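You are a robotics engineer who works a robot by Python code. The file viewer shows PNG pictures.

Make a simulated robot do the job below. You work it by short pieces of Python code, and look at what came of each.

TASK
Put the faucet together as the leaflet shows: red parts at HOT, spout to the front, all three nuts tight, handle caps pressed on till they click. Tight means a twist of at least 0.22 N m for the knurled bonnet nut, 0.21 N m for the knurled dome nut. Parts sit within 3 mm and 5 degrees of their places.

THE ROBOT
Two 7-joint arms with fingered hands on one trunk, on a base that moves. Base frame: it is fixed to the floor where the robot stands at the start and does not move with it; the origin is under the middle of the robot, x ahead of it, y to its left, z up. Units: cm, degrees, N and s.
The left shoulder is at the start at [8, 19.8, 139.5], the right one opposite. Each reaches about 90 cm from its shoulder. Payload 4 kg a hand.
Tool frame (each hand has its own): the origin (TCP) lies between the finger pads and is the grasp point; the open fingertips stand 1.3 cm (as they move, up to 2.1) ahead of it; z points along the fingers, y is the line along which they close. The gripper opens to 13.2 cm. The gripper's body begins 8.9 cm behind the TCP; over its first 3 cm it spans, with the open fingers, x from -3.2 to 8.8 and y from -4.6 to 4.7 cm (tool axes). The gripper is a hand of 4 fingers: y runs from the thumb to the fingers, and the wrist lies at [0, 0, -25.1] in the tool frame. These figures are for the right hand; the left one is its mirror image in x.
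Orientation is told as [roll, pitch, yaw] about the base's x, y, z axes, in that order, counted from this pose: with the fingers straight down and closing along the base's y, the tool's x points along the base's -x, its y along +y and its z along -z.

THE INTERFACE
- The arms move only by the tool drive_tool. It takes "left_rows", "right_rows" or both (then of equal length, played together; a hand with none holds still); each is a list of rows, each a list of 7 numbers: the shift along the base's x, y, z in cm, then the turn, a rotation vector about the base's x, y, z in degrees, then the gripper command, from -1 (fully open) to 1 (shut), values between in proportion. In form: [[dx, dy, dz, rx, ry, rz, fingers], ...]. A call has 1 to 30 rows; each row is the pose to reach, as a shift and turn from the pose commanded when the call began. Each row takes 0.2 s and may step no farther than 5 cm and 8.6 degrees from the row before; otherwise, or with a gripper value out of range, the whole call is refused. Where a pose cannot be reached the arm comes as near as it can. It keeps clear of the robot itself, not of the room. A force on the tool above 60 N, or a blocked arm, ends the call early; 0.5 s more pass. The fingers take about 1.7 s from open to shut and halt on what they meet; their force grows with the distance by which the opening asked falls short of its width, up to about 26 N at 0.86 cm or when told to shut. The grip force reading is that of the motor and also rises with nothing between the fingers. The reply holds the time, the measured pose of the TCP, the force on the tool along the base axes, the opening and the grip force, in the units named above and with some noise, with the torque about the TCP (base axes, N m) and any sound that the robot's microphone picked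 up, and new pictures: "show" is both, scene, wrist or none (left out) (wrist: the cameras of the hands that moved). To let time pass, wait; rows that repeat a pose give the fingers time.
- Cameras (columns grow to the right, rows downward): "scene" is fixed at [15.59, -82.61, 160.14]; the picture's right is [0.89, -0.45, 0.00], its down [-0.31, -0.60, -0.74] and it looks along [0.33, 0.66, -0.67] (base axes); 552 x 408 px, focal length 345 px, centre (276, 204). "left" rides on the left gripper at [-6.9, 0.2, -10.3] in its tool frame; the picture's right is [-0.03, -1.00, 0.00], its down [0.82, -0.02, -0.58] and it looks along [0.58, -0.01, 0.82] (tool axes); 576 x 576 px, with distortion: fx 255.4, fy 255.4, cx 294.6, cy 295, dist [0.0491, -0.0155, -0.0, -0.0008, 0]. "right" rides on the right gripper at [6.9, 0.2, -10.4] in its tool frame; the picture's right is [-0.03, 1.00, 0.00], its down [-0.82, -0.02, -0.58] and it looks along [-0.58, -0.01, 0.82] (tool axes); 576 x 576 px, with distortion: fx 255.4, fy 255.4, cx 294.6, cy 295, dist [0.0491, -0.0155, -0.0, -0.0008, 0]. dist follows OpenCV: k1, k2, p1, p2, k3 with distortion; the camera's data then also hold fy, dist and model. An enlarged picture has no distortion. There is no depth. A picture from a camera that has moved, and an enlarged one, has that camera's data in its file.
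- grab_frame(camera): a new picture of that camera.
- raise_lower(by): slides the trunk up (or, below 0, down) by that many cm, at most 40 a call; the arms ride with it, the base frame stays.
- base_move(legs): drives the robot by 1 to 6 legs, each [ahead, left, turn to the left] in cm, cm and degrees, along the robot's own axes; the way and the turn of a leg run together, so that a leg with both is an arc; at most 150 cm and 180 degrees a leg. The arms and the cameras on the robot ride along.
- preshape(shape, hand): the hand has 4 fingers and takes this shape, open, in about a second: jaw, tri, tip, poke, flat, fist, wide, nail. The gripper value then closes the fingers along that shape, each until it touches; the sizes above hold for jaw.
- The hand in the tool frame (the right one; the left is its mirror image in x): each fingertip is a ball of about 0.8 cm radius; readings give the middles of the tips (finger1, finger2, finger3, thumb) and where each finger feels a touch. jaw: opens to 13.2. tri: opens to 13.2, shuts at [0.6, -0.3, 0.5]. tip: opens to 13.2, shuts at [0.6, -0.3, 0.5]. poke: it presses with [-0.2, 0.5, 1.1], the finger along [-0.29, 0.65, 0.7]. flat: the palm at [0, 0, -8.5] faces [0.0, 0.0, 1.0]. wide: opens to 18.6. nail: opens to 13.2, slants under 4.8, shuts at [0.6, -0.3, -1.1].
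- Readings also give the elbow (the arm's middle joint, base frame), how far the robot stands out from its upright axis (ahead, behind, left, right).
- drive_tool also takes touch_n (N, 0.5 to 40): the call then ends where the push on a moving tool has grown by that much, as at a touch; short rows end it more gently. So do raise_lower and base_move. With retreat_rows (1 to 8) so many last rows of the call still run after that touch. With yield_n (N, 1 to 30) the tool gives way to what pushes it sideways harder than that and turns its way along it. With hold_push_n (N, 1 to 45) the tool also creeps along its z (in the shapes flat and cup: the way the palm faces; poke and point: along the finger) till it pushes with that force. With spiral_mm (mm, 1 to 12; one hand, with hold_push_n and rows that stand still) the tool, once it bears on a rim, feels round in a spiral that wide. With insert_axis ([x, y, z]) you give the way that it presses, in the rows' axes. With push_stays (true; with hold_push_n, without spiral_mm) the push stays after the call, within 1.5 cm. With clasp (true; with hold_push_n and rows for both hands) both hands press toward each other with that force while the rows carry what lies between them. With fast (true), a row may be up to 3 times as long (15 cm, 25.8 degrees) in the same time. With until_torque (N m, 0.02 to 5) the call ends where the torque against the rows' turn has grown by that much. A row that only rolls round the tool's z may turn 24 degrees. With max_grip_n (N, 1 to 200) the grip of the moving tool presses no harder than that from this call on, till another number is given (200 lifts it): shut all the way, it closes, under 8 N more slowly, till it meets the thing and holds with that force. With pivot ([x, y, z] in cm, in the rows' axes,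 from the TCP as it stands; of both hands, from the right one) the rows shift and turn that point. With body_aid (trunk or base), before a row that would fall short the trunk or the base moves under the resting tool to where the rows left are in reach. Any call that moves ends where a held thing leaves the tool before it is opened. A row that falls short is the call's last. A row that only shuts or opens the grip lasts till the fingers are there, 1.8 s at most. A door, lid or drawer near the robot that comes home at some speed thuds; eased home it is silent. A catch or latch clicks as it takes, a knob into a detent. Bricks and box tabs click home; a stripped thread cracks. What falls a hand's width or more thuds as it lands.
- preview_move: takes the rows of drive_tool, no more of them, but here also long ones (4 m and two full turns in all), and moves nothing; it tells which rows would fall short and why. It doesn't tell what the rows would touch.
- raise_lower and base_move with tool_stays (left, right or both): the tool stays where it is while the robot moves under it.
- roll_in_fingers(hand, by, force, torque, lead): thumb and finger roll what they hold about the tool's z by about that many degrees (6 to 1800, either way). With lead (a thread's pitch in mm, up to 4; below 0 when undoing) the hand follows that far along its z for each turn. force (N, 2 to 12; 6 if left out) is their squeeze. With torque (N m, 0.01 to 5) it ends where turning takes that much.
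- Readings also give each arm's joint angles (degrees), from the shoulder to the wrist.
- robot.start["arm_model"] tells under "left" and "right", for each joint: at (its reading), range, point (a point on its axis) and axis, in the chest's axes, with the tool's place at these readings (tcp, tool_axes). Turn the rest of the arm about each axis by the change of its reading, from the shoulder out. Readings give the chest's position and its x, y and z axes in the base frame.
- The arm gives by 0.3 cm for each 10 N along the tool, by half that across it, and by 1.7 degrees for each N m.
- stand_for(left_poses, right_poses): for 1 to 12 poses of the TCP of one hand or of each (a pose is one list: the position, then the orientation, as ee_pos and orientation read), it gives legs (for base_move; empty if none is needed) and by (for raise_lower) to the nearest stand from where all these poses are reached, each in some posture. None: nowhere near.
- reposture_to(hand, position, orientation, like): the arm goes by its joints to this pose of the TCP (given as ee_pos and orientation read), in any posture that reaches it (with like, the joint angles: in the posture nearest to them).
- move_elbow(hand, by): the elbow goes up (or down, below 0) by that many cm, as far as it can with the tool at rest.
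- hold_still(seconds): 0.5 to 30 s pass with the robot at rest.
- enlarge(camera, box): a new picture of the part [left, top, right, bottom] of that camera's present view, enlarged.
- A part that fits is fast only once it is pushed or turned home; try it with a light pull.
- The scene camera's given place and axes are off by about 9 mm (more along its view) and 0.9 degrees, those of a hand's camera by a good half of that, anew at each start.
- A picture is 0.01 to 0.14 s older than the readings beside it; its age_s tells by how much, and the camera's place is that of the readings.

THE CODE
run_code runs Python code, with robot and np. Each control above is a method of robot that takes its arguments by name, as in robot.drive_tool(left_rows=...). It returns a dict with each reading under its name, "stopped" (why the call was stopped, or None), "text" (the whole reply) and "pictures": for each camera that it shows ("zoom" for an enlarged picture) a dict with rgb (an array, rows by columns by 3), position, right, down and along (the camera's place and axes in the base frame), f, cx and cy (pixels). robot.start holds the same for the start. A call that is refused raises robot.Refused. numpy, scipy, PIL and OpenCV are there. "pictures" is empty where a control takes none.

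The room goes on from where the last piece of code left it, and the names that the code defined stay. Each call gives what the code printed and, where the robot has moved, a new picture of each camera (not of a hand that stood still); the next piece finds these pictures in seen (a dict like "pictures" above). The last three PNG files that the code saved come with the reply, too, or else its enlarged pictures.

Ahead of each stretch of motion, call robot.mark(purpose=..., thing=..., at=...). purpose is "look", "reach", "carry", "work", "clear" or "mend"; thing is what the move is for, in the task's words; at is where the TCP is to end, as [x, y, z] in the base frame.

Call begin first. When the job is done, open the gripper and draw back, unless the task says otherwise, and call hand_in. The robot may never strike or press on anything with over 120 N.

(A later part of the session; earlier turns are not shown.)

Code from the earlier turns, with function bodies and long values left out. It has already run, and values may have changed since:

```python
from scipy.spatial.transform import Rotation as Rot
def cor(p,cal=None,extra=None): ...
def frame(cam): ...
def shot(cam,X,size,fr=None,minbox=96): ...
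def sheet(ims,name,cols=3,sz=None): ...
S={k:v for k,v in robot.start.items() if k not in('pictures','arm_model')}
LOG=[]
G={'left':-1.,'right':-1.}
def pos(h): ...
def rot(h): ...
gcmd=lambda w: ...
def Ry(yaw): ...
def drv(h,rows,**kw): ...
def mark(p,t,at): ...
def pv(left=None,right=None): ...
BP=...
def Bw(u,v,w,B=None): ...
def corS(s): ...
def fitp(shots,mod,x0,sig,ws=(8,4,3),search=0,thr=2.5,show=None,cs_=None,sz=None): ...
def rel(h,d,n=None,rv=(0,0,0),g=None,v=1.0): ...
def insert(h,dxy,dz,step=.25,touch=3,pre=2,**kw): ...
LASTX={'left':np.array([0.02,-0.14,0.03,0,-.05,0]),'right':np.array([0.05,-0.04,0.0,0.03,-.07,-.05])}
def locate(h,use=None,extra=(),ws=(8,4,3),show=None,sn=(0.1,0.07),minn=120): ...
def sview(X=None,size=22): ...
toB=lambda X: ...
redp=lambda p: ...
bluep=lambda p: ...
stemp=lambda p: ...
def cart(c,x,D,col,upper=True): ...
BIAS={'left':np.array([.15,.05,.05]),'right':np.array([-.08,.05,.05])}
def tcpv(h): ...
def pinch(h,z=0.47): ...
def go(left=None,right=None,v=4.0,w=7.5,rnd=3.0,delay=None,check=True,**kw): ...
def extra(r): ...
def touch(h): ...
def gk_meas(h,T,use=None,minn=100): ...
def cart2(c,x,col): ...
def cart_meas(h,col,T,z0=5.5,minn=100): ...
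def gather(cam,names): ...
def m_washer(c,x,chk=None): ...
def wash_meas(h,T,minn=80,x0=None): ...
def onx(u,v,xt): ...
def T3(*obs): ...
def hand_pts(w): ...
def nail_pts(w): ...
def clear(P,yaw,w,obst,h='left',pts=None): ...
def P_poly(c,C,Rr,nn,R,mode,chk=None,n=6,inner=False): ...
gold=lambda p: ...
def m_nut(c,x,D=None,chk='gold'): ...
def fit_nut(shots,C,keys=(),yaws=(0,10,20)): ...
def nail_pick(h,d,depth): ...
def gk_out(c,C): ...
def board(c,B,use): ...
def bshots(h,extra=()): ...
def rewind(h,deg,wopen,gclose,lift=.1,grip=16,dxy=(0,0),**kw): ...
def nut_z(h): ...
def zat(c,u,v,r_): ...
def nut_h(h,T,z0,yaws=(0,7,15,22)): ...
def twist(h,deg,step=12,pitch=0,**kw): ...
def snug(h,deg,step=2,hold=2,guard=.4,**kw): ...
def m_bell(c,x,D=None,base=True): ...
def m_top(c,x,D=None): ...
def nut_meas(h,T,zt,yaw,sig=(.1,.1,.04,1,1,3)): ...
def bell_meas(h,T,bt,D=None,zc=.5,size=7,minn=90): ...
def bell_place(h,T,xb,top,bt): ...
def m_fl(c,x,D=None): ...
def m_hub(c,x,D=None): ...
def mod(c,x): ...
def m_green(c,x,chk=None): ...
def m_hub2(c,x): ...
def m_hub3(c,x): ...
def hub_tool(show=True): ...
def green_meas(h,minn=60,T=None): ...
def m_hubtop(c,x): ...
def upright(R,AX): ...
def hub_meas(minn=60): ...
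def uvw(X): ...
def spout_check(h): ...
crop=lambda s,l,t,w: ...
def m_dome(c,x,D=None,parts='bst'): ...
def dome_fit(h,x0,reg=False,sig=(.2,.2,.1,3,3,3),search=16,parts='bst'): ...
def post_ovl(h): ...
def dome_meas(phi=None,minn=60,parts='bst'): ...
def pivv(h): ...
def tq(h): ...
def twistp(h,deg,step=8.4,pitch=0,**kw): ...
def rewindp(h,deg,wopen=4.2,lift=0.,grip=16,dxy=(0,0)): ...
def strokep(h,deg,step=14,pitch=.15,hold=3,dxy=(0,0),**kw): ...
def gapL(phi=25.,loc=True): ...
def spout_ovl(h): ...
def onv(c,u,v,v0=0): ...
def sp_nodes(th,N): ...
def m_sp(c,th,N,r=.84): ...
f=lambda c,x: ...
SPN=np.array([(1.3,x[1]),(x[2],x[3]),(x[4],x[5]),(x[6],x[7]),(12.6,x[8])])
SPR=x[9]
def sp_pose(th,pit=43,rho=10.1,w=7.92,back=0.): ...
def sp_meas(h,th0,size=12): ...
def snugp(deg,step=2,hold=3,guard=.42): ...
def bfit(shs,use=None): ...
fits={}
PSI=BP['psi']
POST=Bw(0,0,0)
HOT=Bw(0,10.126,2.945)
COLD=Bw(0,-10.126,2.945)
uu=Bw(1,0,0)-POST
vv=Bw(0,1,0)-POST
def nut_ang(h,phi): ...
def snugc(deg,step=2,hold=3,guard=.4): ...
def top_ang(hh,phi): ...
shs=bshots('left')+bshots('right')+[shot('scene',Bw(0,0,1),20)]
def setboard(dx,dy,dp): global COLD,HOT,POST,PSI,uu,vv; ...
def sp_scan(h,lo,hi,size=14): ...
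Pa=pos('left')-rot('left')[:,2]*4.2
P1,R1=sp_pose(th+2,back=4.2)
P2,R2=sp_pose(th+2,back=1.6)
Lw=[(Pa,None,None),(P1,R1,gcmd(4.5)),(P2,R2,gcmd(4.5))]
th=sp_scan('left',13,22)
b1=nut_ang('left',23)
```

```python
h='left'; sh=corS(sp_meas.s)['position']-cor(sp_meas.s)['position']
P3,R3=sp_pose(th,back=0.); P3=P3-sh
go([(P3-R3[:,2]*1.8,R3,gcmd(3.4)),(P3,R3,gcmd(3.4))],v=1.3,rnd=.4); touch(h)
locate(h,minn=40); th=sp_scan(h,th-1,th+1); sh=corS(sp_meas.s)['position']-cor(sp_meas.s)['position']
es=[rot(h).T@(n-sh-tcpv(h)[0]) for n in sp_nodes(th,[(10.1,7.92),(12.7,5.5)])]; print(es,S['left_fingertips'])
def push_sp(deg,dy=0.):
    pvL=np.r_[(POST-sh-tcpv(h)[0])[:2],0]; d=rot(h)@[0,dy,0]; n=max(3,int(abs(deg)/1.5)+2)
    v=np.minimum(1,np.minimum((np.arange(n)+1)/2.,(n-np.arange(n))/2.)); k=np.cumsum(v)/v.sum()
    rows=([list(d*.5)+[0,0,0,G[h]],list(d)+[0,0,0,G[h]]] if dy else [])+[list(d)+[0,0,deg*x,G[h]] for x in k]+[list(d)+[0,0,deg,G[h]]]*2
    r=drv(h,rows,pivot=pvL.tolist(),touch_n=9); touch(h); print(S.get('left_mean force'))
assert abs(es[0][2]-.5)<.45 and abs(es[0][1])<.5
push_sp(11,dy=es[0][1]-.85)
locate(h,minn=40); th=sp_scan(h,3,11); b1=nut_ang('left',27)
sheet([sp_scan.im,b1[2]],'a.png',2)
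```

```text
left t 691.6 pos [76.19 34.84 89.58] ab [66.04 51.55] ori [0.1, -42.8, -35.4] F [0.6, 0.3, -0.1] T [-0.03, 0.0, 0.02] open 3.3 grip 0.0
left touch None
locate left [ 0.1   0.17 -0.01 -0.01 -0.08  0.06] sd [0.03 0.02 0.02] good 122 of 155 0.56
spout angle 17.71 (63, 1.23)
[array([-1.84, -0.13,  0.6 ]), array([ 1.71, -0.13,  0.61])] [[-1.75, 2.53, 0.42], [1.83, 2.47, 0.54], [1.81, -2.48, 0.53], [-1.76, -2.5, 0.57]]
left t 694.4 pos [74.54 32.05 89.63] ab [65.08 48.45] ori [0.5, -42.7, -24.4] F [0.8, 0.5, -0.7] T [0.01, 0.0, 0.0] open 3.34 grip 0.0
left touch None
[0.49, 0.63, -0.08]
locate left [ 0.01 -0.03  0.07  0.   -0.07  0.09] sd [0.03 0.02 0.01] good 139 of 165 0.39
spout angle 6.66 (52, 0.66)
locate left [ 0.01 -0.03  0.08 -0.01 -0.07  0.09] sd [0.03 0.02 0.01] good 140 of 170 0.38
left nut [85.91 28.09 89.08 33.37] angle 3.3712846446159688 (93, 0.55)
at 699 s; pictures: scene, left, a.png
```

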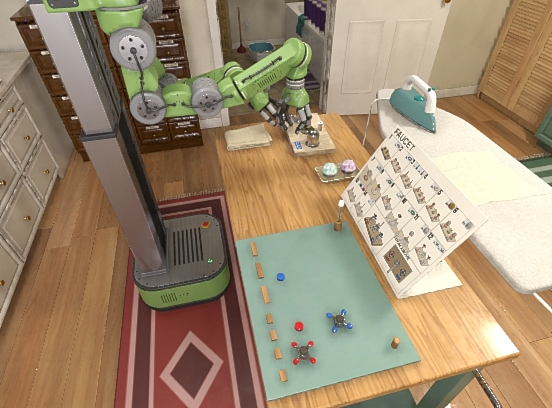

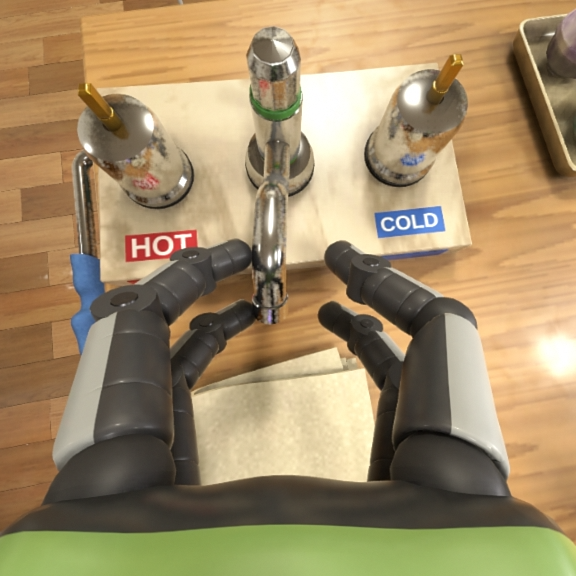

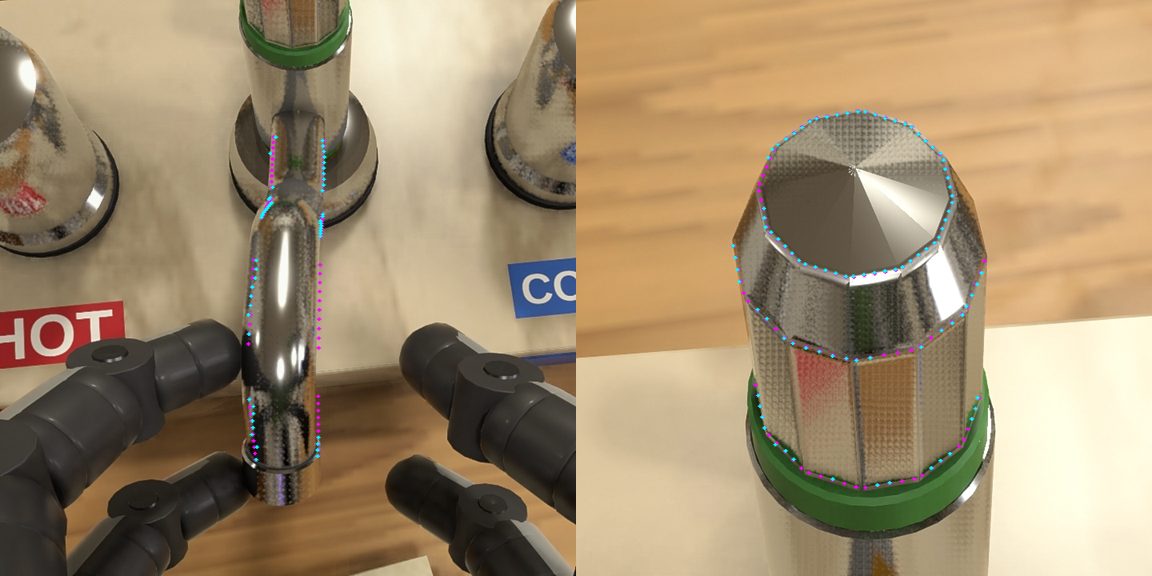

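```python
sh=corS(sp_meas.s)['position']-cor(sp_meas.s)['position']
push_sp(7.6)
locate(h,minn=40); th=sp_scan(h,-3,2); b1=nut_ang('left',40)
sheet([sp_scan.im,b1[2]],'a.png',2)
phi=b1[0][3]
for yr in (phi-15+30+5,phi-15+60+5,phi-15+90+5,phi-15+120+5):
    TR=np.r_[POST[:2],90.68]-Ry(yr)@(np.array([1.81,.03,0])+BIAS['right'])
    print(yr,pv(None,[(np.r_[TR[:2],96],yr,gcmd(4.0)),(TR,yr,None)]))
```

```text
left t 703.8 pos [73.89 30.66 89.74] ab [64.77 46.95] ori [0.3, -42.8, -17.0] F [-0.3, 0.4, 0.2] T [0.01, 0.01, 0.04] open 3.32 grip 0.0
left touch None
[-0.37, 0.56, -0.36]
locate left [-0.1   0.12  0.12 -0.03 -0.02  0.04] sd [0.03 0.02 0.01] good 137 of 169 0.29
spout angle -0.54 (58, 1.02)
locate left [-0.1   0.12  0.11 -0.01 -0.03  0.08] sd [0.03 0.02 0.01] good 146 of 188 0.42
left nut [86.03 28.08 89.02 39.43] angle 9.432058116038732 (81, 0.68)
59.43205811603873 every row is in reach
89.43205811603873 every row is in reach
119.43205811603873 every row is in reach
149.43205811603872 every row is in reach
at 711 s; pictures: scene, left, a.png
```

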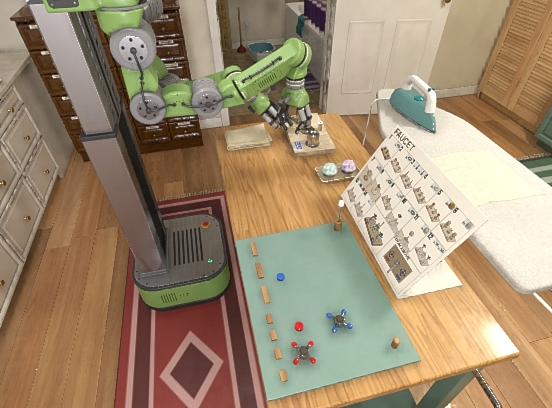

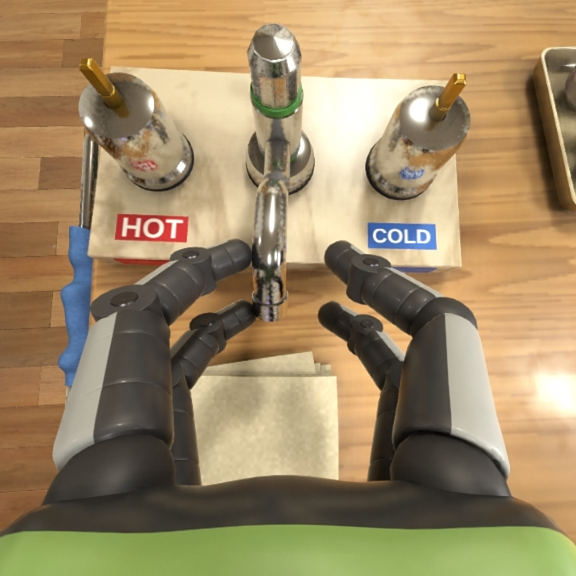

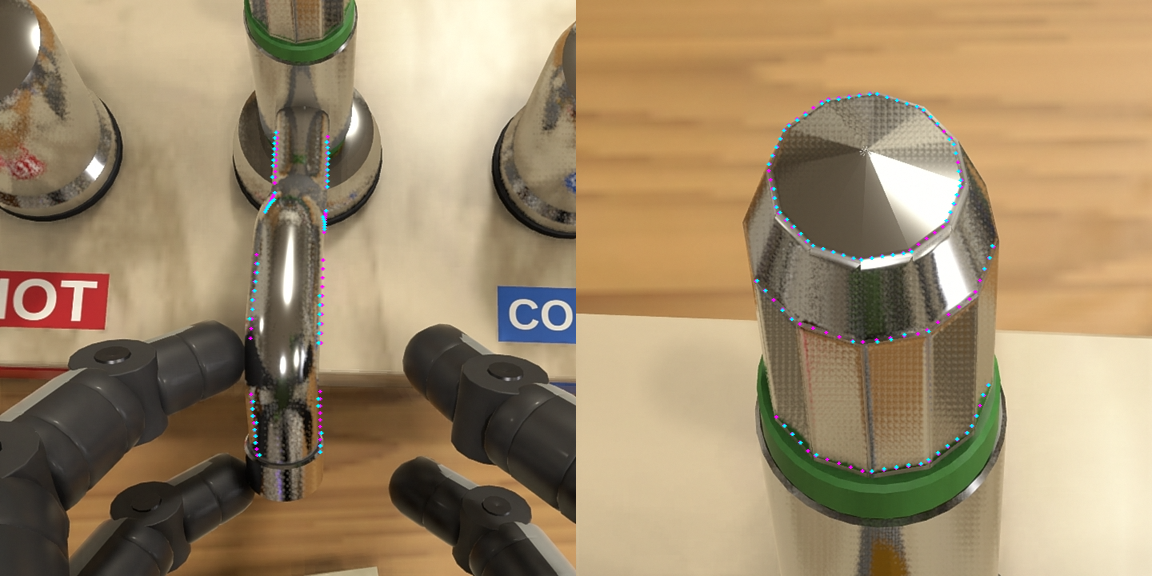

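```python
h='right'; yr=59.0
TR=np.r_[POST[:2],90.68]-Ry(yr)@(np.array([1.81,.03,0])+BIAS[h])
mark('mend','dome nut',TR)
go(None,[(np.r_[TR[:2],96],yr,gcmd(4.0)),(TR+[0,0,.5],yr,None)],rnd=2)
b2=nut_ang(h,40); shR=nut_ang.sh; nt=rot(h).T@(b2[0][:3]-shR-tcpv(h)[0]); print('nut in tool',nt, 'axis in tool',rot(h).T@(np.r_[POST[:2],89.2]-shR-tcpv(h)[0]))
b1=nut_ang('left',40)
sheet([b2[2],b1[2]],'a.png',2)
```

```text
right t 714.7 pos [86.94 29.34 91.24] ab [77.77 48.69] ori [0.2, 0.2, 59.0] F [-0.3, 1.0, 0.2] T [-0.03, 0.01, 0.01] open 3.88 grip 0.0
locate right [-0.04 -0.08  0.04 -0.05 -0.07  0.1 ] sd [0.03 0.03 0.02] good 47 of 83 0.91
right nut [85.84 28.18 89.15 39.83] angle 9.827147340445777 (70, 0.73)
nut in tool [1.59 0.22 1.91] axis in tool [1.68 0.23 1.86]
locate left [-0.07  0.05  0.01  0.01 -0.02  0.06] sd [0.03 0.02 0.01] good 138 of 170 0.32
left nut [85.78 28.11 89.21 39.93] angle 9.934467359407797 (64, 0.46)
at 715 s; pictures: scene, right, a.png
```

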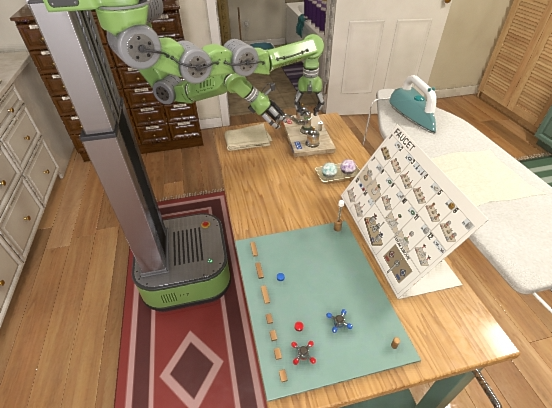

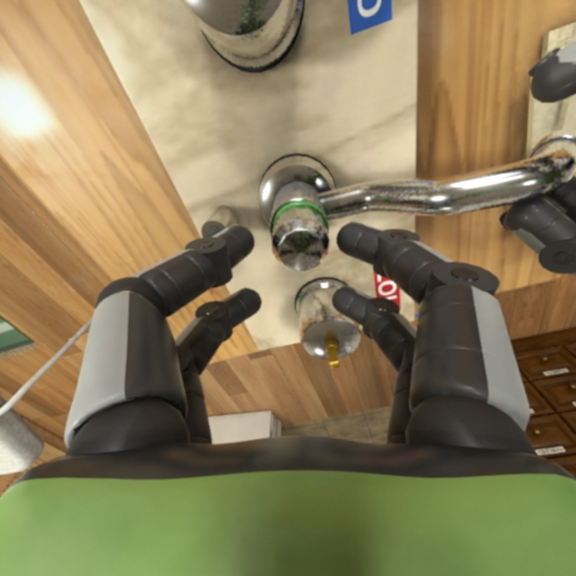

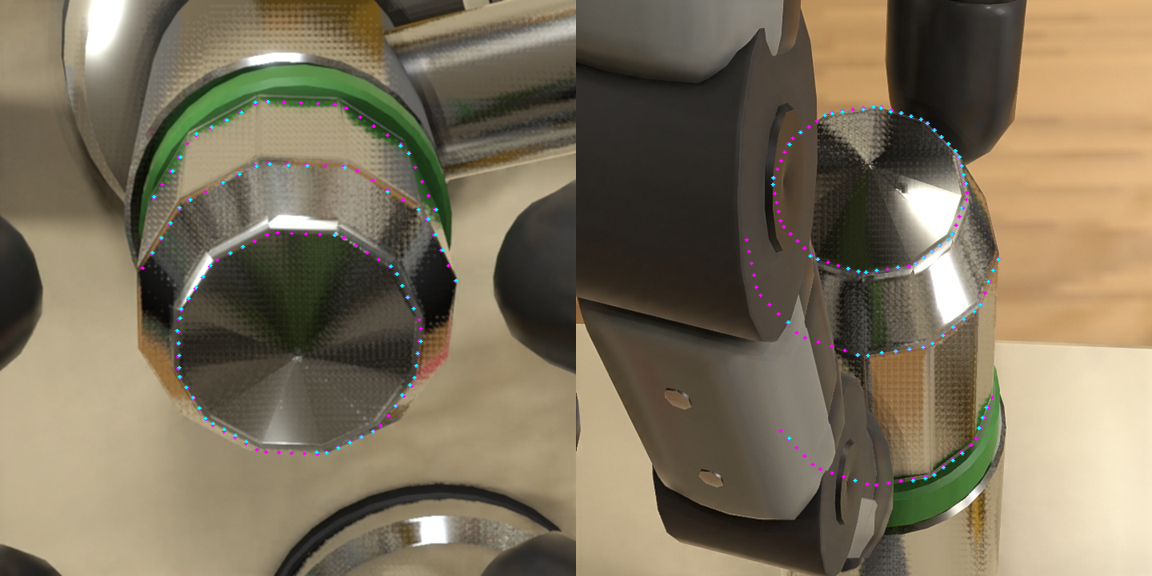

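```python
d=rot(h)@[-.12,.2,.42]
r=drv(h,[list(d*k)+[0,0,0,gcmd(3.5)] for k in(.4,.8,1,1)])
def nut_tool(phi):
    # nut relative to the hand: unregistered fit with its height taken from the board
    s=shot(h,pinch(h,.3),5); best=None
    for dz in(0,.1,-.1):
        x,sd,q=fitp([s],lambda c,x:m_dome(c,np.r_[x[:3],0,0,x[3]]),np.r_[pinch(h,0)[:2],89.2+dz,phi],[.3,.3,.12,4],ws=(10,5,3,2),search=24,thr=1.0,cs_=[cor(s)])
        if best is None or q[0]/(q[1]+.3)>best[1][0]/(best[1][1]+.3): best=(x,q,fitp.ims[0])
    x=best[0]; o=cor(s)['position']; X=o+(x[:3]+[0,0,1.2]-o)*(90.4-o[2])/(x[2]+1.2-o[2])
    nt=rot(h).T@(X-tcpv(h)[0]); print('nut',x,best[1],'mid in tool',nt,'lag %.1f'%((x[3]-S['right_orientation'][2])%30-15)); nut_tool.im=best[2]; return nt,x[3]
nt,phi=nut_tool(40); sheet([nut_tool.im],'a.png',1)
```

```text
right t 715.7 pos [86.83 29.64 90.89] ab [77.6  48.96] ori [0.2, 0.2, 59.0] F [-1.1, 0.8, 0.2] T [-0.01, 0.0, 0.0] open 3.46 grip 0.0
nut [85.83 28.21 89.36 39.6 ] (79, 0.55) mid in tool [1.85 0.12 0.48] lag -4.4
at 716 s; pictures: scene, right, a.png
```

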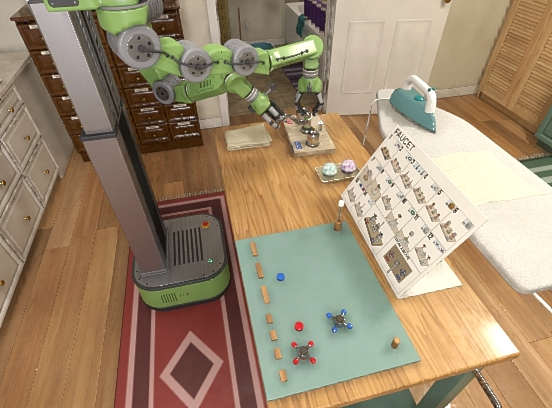

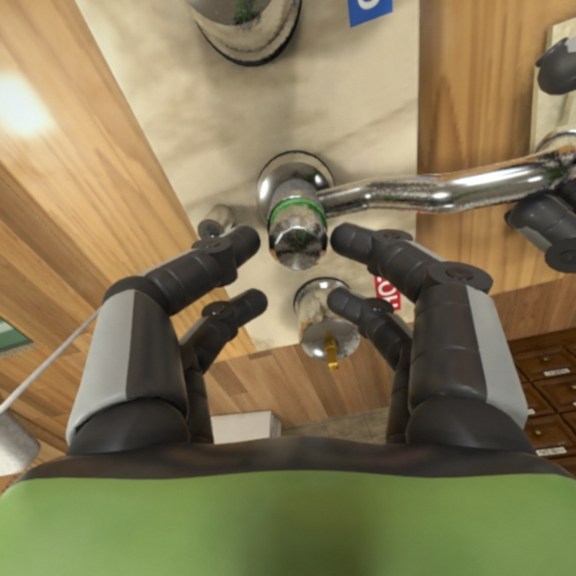

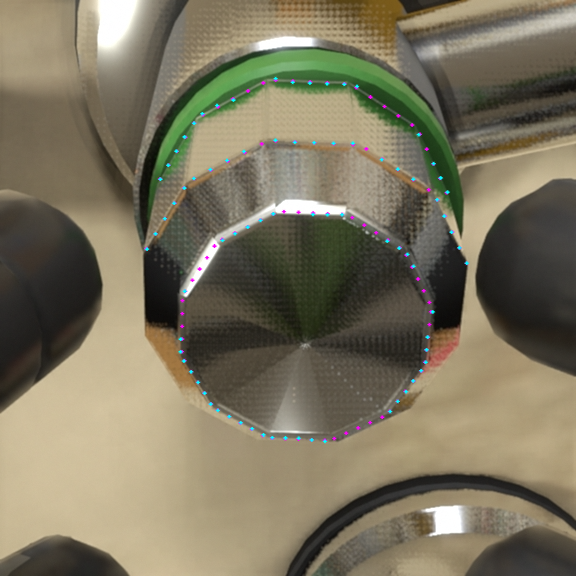

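```python
d=rot(h)@[.03,.09,.15]
r=drv(h,[list(d)+[0,0,0,gcmd(3.2)]]+[list(d)+[0,0,0,1]]*6,max_grip_n=24); touch(h); tq(h); print(S['right_fingertips'],S.get('right_mean force'))
assert S['right_finger_force']>15 and S['right_touch'][0] and S['right_touch'][3]
t=snugp(-13,step=2.6,hold=2,guard=.36)
nt,phi=nut_tool(32); locate('left',minn=40); th=sp_scan('left',-1,2)
sheet([nut_tool.im,sp_scan.im],'a.png',2)
```

```text
right t 718.5 pos [86.74 29.54 90.42] ab [77.53 48.84] ori [0.2, 0.2, 59.0] F [0.7, 0.1, -0.2] T [0.05, -0.03, -0.03] open 1.62 grip 24.1
right touch [[1.87, 1.36, 0.35], None, None, [1.76, -1.41, 0.42]]
   torque about nut axis -0.040  (TCP -0.03) F in tool [-0.45 -0.55  0.2 ]
[[1.85, 1.79, 0.36], [-1.88, 0.63, 0.36], [-1.82, -0.39, 0.44], [1.89, -1.86, 0.41]] [0.02, 0.14, 0.13]
right t 720.1 pos [86.96 29.31 90.88] ab [77.8  48.66] ori [-0.1, 0.2, 46.4] F [1.6, -2.3, 4.8] T [0.01, 0.11, 0.08] open 1.58 grip 24.0
   torque about nut axis 0.030  (TCP 0.08) F in tool [ 0.58 -2.75 -4.79]
right touch None
[[1.8, 1.51, 0.27], [-1.75, 0.7, 0.44], [-1.79, -0.01, 0.23], [1.94, -1.62, 0.29]] [0.88, -2.24, 5.33] left F [0.8, 0.3, 0.4]
nut [85.93 28.25 89.07 32.3 ] (70, 0.61) mid in tool [ 1.75 -0.04  0.49] lag 0.9
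locate left [-0.07  0.05  0.01 -0.01 -0.01  0.06] sd [0.03 0.02 0.01] good 138 of 172 0.31
spout angle -0.53 (53, 0.89)
at 725 s; pictures: scene, right, a.png
```

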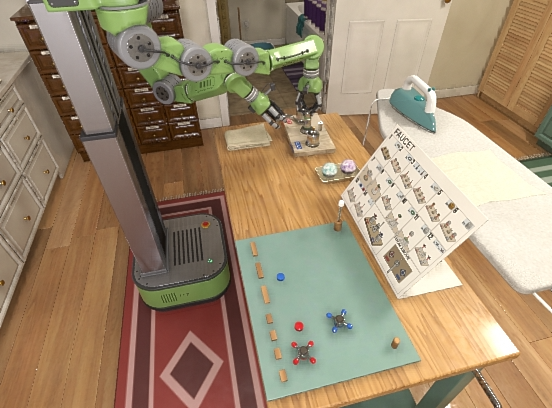

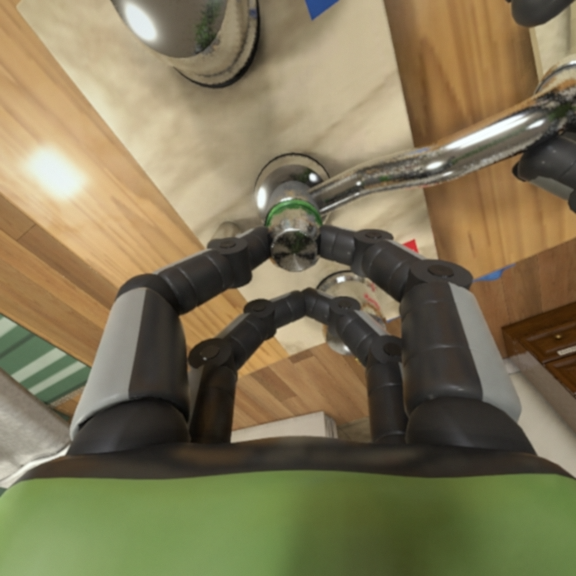

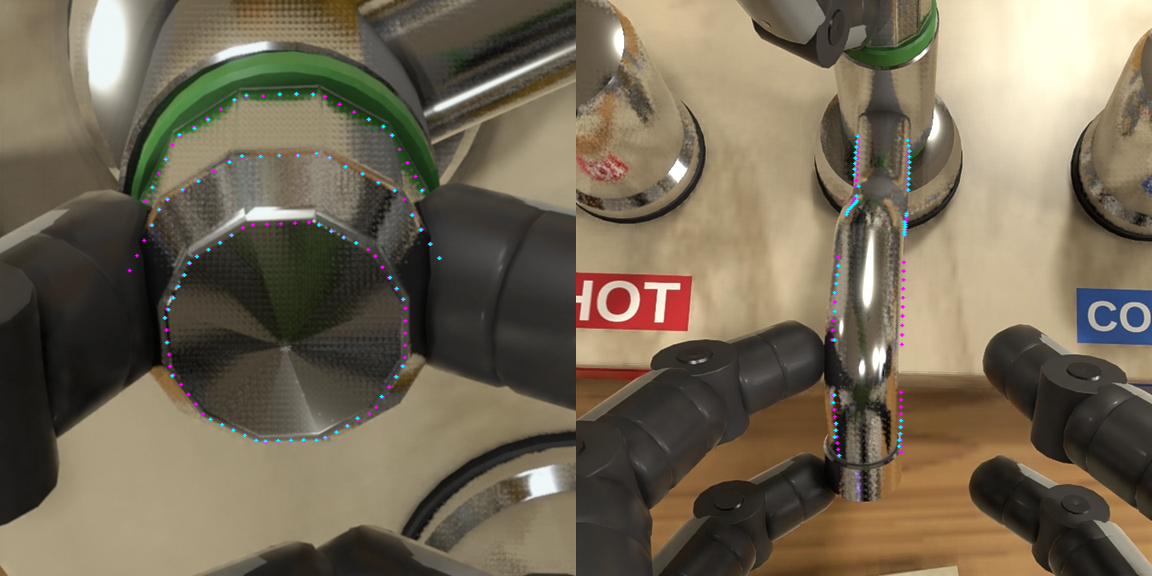

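```python
g=gcmd(3.6)
r=drv('right',[[0,0,0,0,0,0,g],[0,0,0,0,0,0,g]])
h='left'; d=-vv*.95; gl=G['left']; bk=-rot(h)[:,2]
rows=[list(d*k)+[0,0,0,gl] for k in(.15,.4,.65,.88,1,1)]
r=drv(h,rows,touch_n=8); touch(h)
rows=[list(vv*.35)+[0,0,0,gl],list(vv*.8+bk*.4)+[0,0,0,gcmd(4.0)],list(vv*1.2+bk*1.5)+[0,0,0,gcmd(4.6)],list(vv*1.7+bk*2.7)+[0,0,0,gcmd(4.6)],list(vv*2+bk*3.4)+[0,0,0,gcmd(4.6)]]
r=drv(h,rows); touch(h)
locate('left',minn=40); th=sp_scan('left',-7,-1)
h='right'; nt,phi=nut_tool(36)
sheet([nut_tool.im,sp_scan.im],'a.png',2)
```

```text
right t 728.0 pos [87.1  29.47 90.52] ab [77.9  48.85] ori [0.0, 0.3, 46.2] F [-0.1, -0.2, 0.4] T [0.01, -0.03, 0.02] open 3.6 grip 0.0
left t 729.7 pos [73.75 29.81 89.69] ab [64.83 46.09] ori [0.3, -42.7, -17.0] F [0.0, -0.3, 0.5] T [0.03, 0.0, 0.06] open 3.33 grip 0.1
left touch None
left t 731.1 pos [72.2  32.36 92.08] ab [62.74 48.21] ori [0.4, -42.8, -17.0] F [1.0, -0.4, 0.3] T [0.03, -0.03, 0.03] open 4.45 grip 0.0
left touch None
locate left [-0.07  0.02  0.2  -0.01 -0.06  0.06] sd [0.03 0.03 0.01] good 143 of 181 0.35
spout angle -5.61 (66, 1.07)
nut [85.88 28.32 89.02 36.69] (70, 0.54) mid in tool [ 1.76 -0.07  0.16] lag 5.5
at 731 s; pictures: scene, right, left, a.png
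```

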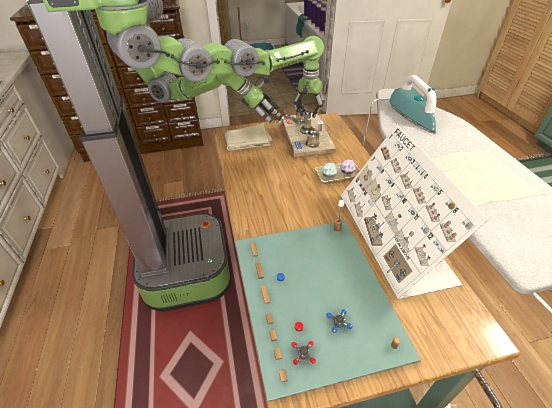

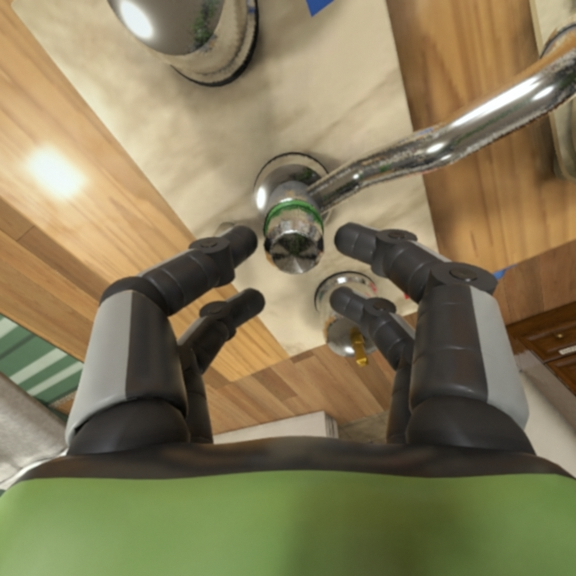

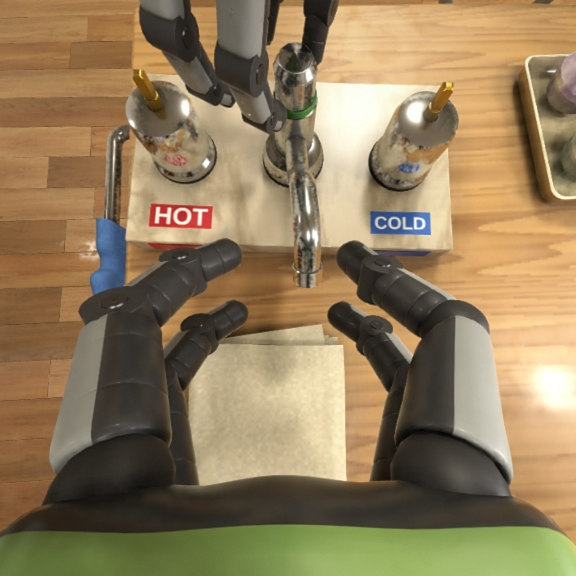

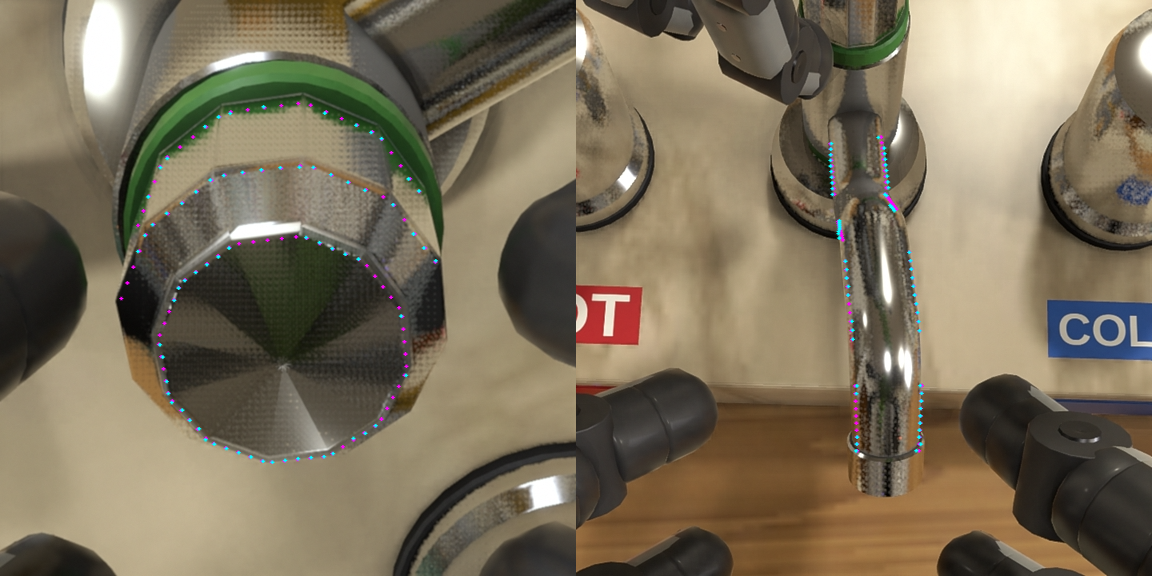

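```python
d=rot(h)@[-.02,-.09,-.12]
r=drv(h,[list(d*k)+[0,0,10*k,G[h]] for k in(.35,.75,1,1)]+[list(d)+[0,0,10,1]]*6,pivot=pivv(h),max_grip_n=24); touch(h); tq(h); print(S['right_fingertips'],S.get('right_mean force'))
assert S['right_finger_force']>15 and S['right_touch'][0] and S['right_touch'][3]
t=snugp(-26,step=3.25,hold=2,guard=.36)
nt,phi=nut_tool(20); locate('left',minn=40); th=sp_scan('left',-6,0)
sheet([nut_tool.im,sp_scan.im],'a.png',2)
```

```text
right t 734.5 pos [86.94 29.55 90.77] ab [77.72 48.89] ori [0.2, 0.3, 56.2] F [-0.7, 0.5, 0.0] T [0.05, 0.01, -0.04] open 1.51 grip 23.9
right touch [[1.99, 1.56, 0.47], None, None, [1.85, -1.31, 0.35]]
   torque about nut axis -0.024  (TCP -0.04) F in tool [-0.03  0.86  0.  ]
[[1.78, 1.84, 0.49], [-1.86, 0.61, 0.44], [-1.83, -0.52, 0.35], [1.86, -1.73, 0.38]] [-0.3, 0.39, 0.13]
right t 738.6 pos [87.69 29.16 90.81] ab [78.54 48.69] ori [0.2, 0.1, 30.4] F [6.0, 3.3, 0.1] T [0.06, -0.09, 0.11] open 1.5 grip 23.7
   torque about nut axis 0.110  (TCP 0.11) F in tool [-6.84 -0.19 -0.11]
right touch [[1.96, 1.45, 0.53], None, None, [1.92, -1.29, 0.38]]
[[1.81, 1.83, 0.49], [-1.86, 0.61, 0.44], [-1.83, -0.52, 0.35], [1.76, -1.78, 0.42]] [5.14, 2.56, -0.08] left F [-0.7, -0.3, -0.8]
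nut [85.9  28.13 89.22 22.82] (60, 0.69) mid in tool [2.08 0.   0.41] lag 7.4
locate left [-0.03  0.09  0.04 -0.03 -0.08  0.12] sd [0.03 0.03 0.01] good 142 of 182 0.36
spout angle -3.88 (61, 0.82)
at 739 s; pictures: scene, right, a.png
```

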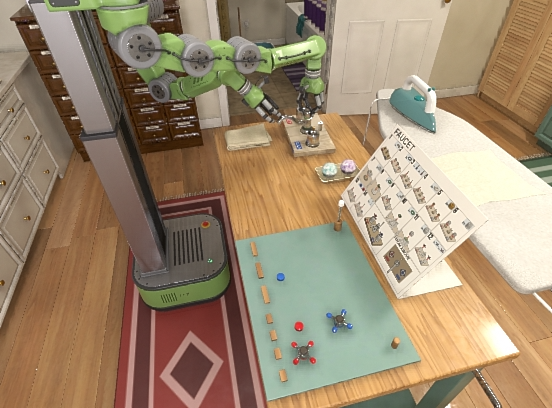

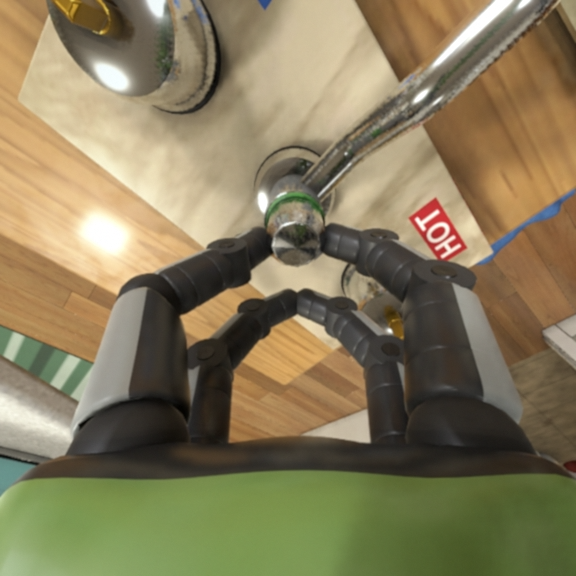

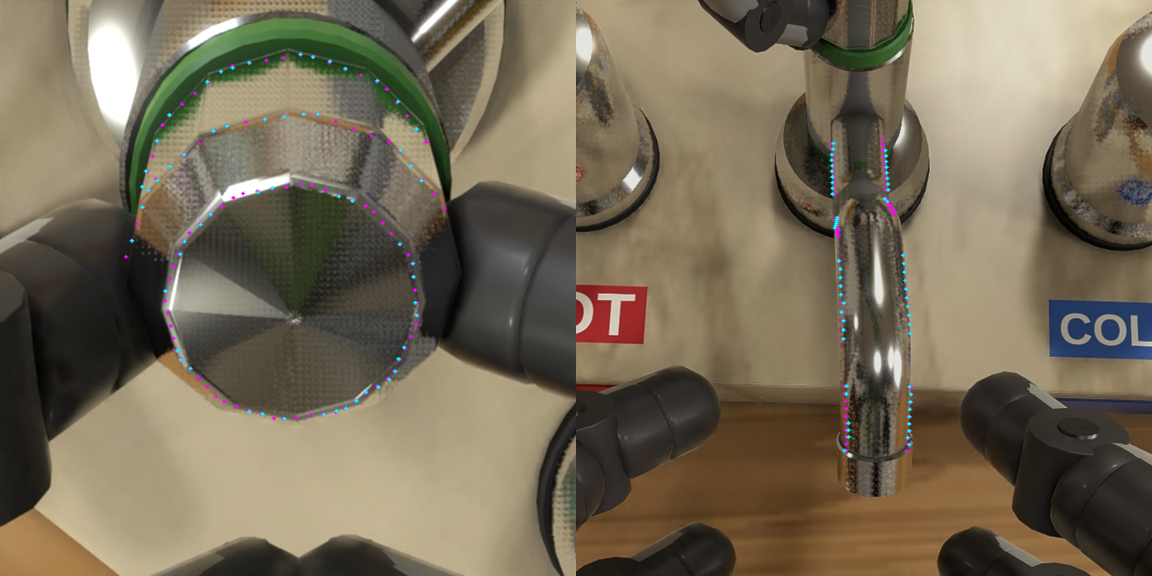

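```python
g=gcmd(3.7)
r=drv(h,[[0,0,0,0,0,0,g]]*2)
yr=-17.7; TR=np.r_[POST[:2],90.68]-Ry(yr)@(np.array([1.78,.03,0])+BIAS[h])
d=TR-pos(h); p0=np.array(pivv(h)); dy=yr-S['right_orientation'][2]
dp=d+Rot.from_euler('z',dy,degrees=True).apply(p0)-p0; print(dp,dy)
n=8; v=np.minimum(1,np.minimum((np.arange(n)+1)/2.,(n-np.arange(n))/2.)); k=np.cumsum(v)/v.sum()
r=drv(h,[list(dp*x)+[0,0,dy*x,g] for x in k]+[list(dp)+[0,0,dy,g]],pivot=p0.tolist())
def nut_state(phi):
    b2=nut_ang(h,phi); shR=nut_ang.sh; b1=nut_ang('left',b2[0][3]); ax=np.r_[POST[:2],89.2]
    o=cor(frame(h))['position']+shR; X=b2[0][:3]+[0,0,1.2]; X=o+(X-o)*(90.4-o[2])/(X[2]-o[2])
    e1=rot(h).T@(X-shR-tcpv(h)[0]); e2=rot(h).T@(ax+[0,0,1.2]-shR-tcpv(h)[0])
    print('mid in tool: ray',e1,'board',e2,'lag %.1f'%((b1[0][3]-S['right_orientation'][2])%30-15)); sheet([b2[2],b1[2]],'a.png',2); return (e1+e2)/2
e=nut_state(23)
```

```text
right t 740.5 pos [87.67 28.98 90.7 ] ab [78.57 48.51] ori [0.2, 0.2, 30.4] F [0.3, -0.3, -1.0] T [0.02, 0.01, -0.03] open 3.81 grip 0.0
[-0.42  0.02  0.03] -48.099999999999994
right t 742.8 pos [87.03 27.45 90.83] ab [78.3  46.87] ori [0.1, 0.5, -18.1] F [0.3, 0.9, 0.1] T [0.02, -0.01, 0.04] open 3.84 grip 0.0
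locate right [ 0.11 -0.19 -0.09 -0.01 -0.12  0.13] sd [0.02 0.02 0.01] good 167 of 190 0.34
right nut [85.82 28.12 89.17 30.32] angle 0.3231814933070112 (81, 0.51)
locate left [-0.07 -0.01 -0.05 -0.01 -0.08  0.08] sd [0.03 0.03 0.01] good 148 of 192 0.34
left nut [85.82 28.14 89.16 30.57] angle 0.5710668259688951 (74, 0.57)
mid in tool: ray [1.31 0.14 0.29] board [1.33 0.13 0.29] lag 3.7
at 743 s; pictures: scene, right, a.png
```

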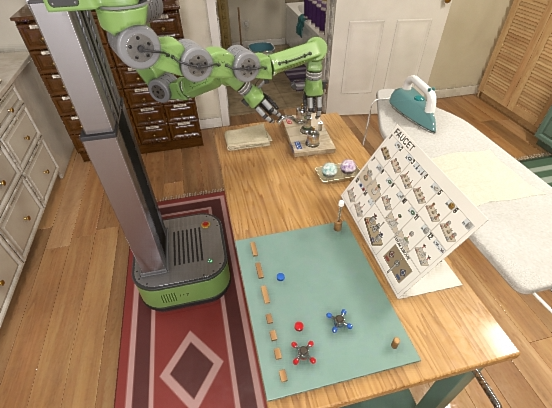

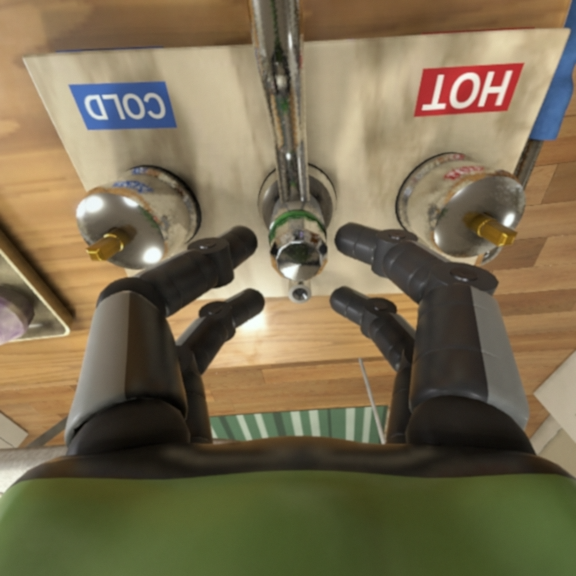

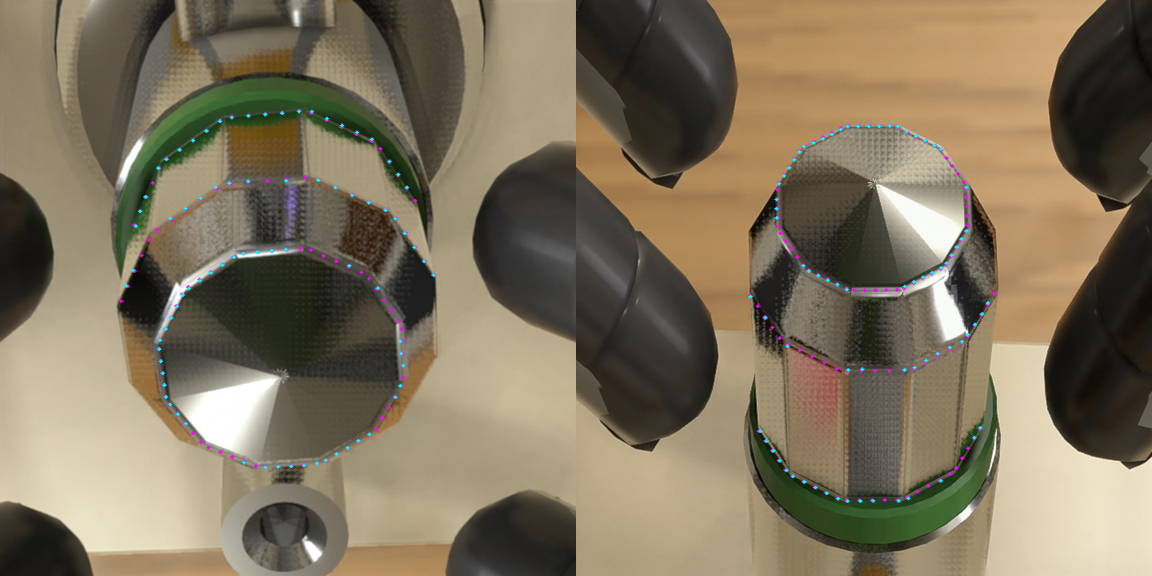

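```python
d=rot(h)@[e[0]-1.80,e[1]-.03,-.08]
r=drv(h,[list(d*k)+[0,0,8.0*k,G[h]] for k in(.3,.7,1,1)],pivot=pivv(h))
e=nut_state(30.4)
```

```text
right t 744.4 pos [87.64 27.68 90.72] ab [78.84 47.24] ori [-0.1, 0.4, -9.9] F [0.1, 0.4, -0.1] T [-0.01, -0.01, 0.03] open 3.84 grip 0.1
locate right [ 0.01 -0.1  -0.01 -0.02 -0.13  0.07] sd [0.02 0.02 0.01] good 151 of 192 0.29
right nut [85.82 28.11 89.19 30.52] angle 0.5212406759810513 (80, 0.64)
locate left [-0.07 -0.02 -0.05 -0.01 -0.07  0.09] sd [0.03 0.03 0.01] good 148 of 186 0.34
left nut [85.81 28.14 89.17 31.02] angle 1.0200926139106699 (72, 0.52)
mid in tool: ray [1.79 0.01 0.29] board [1.82 0.01 0.29] lag -4.1
at 744 s; pictures: scene, right, a.png
```

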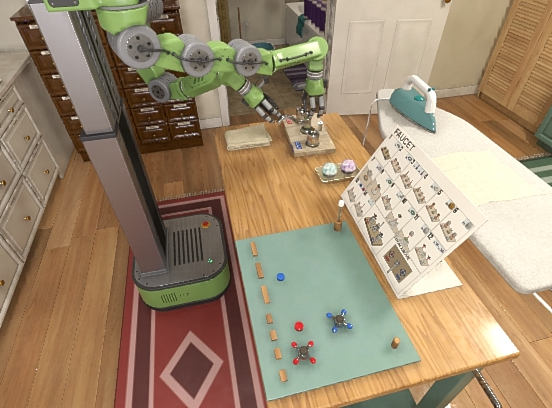

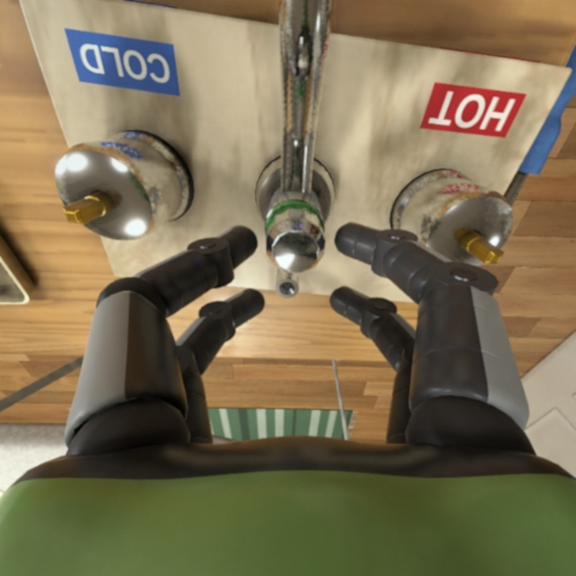

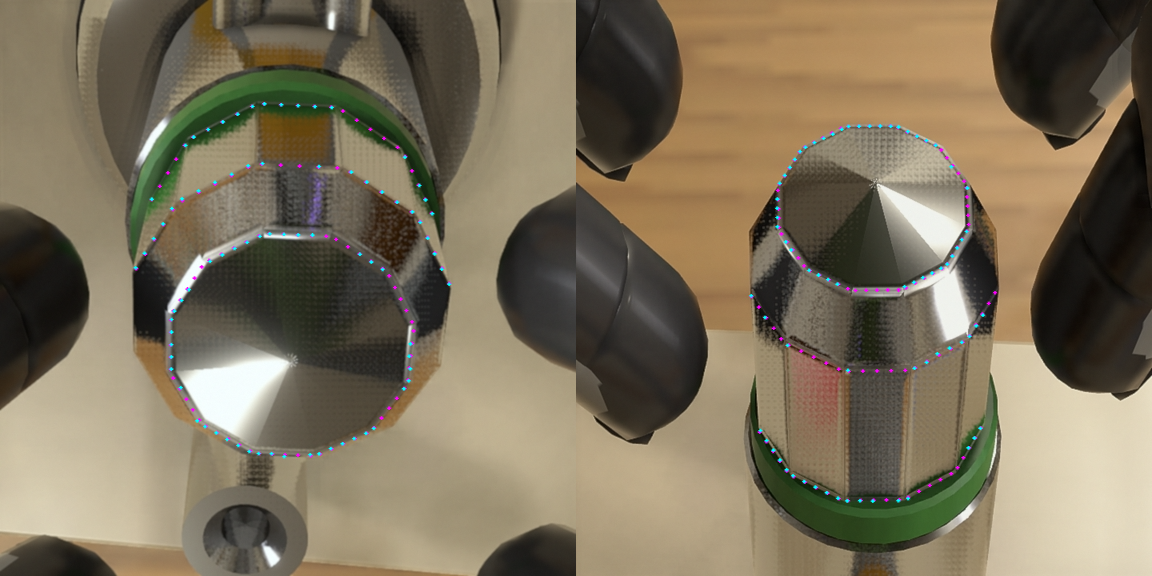

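```python
r=drv(h,[[0,0,0,0,0,0,gcmd(3.2)]]+[[0,0,0,0,0,0,1]]*6,max_grip_n=24.5); touch(h); tq(h); print(S['right_fingertips'],S.get('right_mean force'))
assert S['right_finger_force']>15 and S['right_touch'][0] and S['right_touch'][3]
t=snugp(-11.5,step=2.3,hold=2,guard=.42)
e=nut_state(28); th=sp_scan('left',-5,0)
```

```text
right t 746.6 pos [87.6  27.72 90.77] ab [78.79 47.27] ori [-0.1, 0.4, -9.9] F [0.6, 0.3, 0.0] T [0.0, -0.01, -0.05] open 1.84 grip 6.9
right touch [[1.89, 1.26, 0.36], None, None, [1.81, -1.42, 0.38]]
   torque about nut axis -0.043  (TCP -0.05) F in tool [-0.54  0.4  -0.  ]
[[1.75, 1.91, 0.38], [-1.75, 0.59, 0.48], [-1.78, -0.66, 0.58], [1.77, -1.94, 0.41]] [0.01, -0.03, 0.19]
Traceback (most recent call last):
  File "code208", line 2, in <module>
    assert S['right_finger_force']>15 and S['right_touch'][0] and S['right_touch'][3]
           ^^^^^^^^^^^^^^^^^^^^^^^^^^^^^^^^^^^^^^^^^^^^^^^^^^^^^^^^^^^^^^^^^^^^^^^^^^
AssertionError
at 747 s; pictures: scene, right
```

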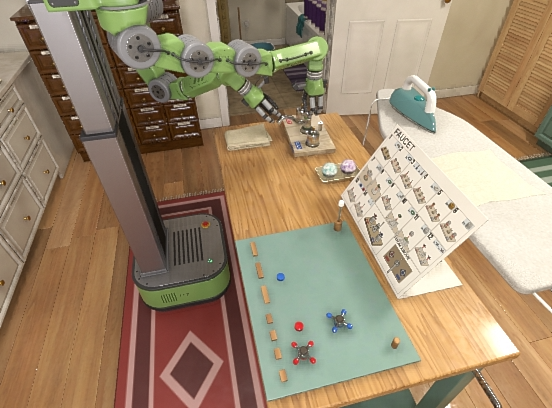

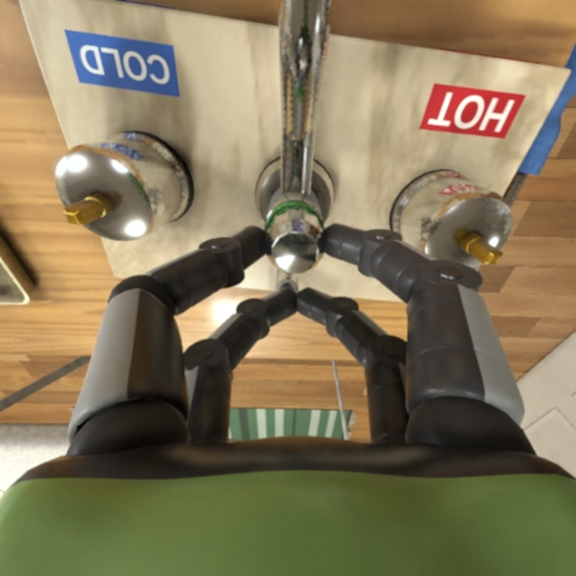

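```python
r=drv(h,[[0,0,0,0,0,0,1]]*2); touch(h); tq(h); print(S['right_fingertips'])
assert S['right_finger_force']>15 and S['right_touch'][0] and S['right_touch'][3]
t=snugp(-11.5,step=2.3,hold=2,guard=.42)
e=nut_state(28); th=sp_scan('left',-5,0)
```

```text
right t 747.7 pos [87.61 27.71 90.72] ab [78.8  47.26] ori [-0.1, 0.4, -10.0] F [0.2, 0.7, 0.0] T [0.01, -0.04, -0.06] open 1.61 grip 24.8
right touch [[1.88, 1.26, 0.36], None, None, [1.89, -1.4, 0.39]]
   torque about nut axis -0.047  (TCP -0.06) F in tool [-0.08  0.72 -0.  ]
[[1.81, 1.84, 0.47], [-1.8, 0.45, 0.36], [-1.79, -0.48, 0.47], [1.92, -1.78, 0.41]]
right t 750.0 pos [87.46 27.29 90.8 ] ab [78.75 46.82] ori [-0.2, 0.4, -20.7] F [-1.8, 0.6, -0.6] T [0.0, -0.08, 0.22] open 1.6 grip 24.4
   torque about nut axis 0.218  (TCP 0.22) F in tool [ 1.89 -0.07  0.61]
right touch [[1.86, 1.35, 0.38], None, None, [1.81, -1.35, 0.4]]
[[1.81, 1.84, 0.47], [-1.8, 0.45, 0.36], [-1.79, -0.48, 0.47], [1.76, -1.85, 0.3]] [-2.26, 0.73, -1.11] left F [1.2, -0.3, -0.3]
locate right [ 0.01 -0.1  -0.15  0.   -0.14  0.08] sd [0.02 0.02 0.01] good 133 of 168 0.34
right nut [85.81 28.1  89.17 28.99] angle 28.99113660479202 (82, 0.45)
locate left [-0.07 -0.02 -0.05 -0.01 -0.07  0.09] sd [0.03 0.02 0.01] good 149 of 185 0.31
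left nut [85.73 28.15 89.25 28.47] angle 28.473294543614255 (90, 0.52)
mid in tool: ray [ 1.82 -0.02  0.27] board [ 1.83 -0.02  0.27] lag 4.2
spout angle -4.71 (44, 0.63)
at 750 s; pictures: scene, right, a.png
```

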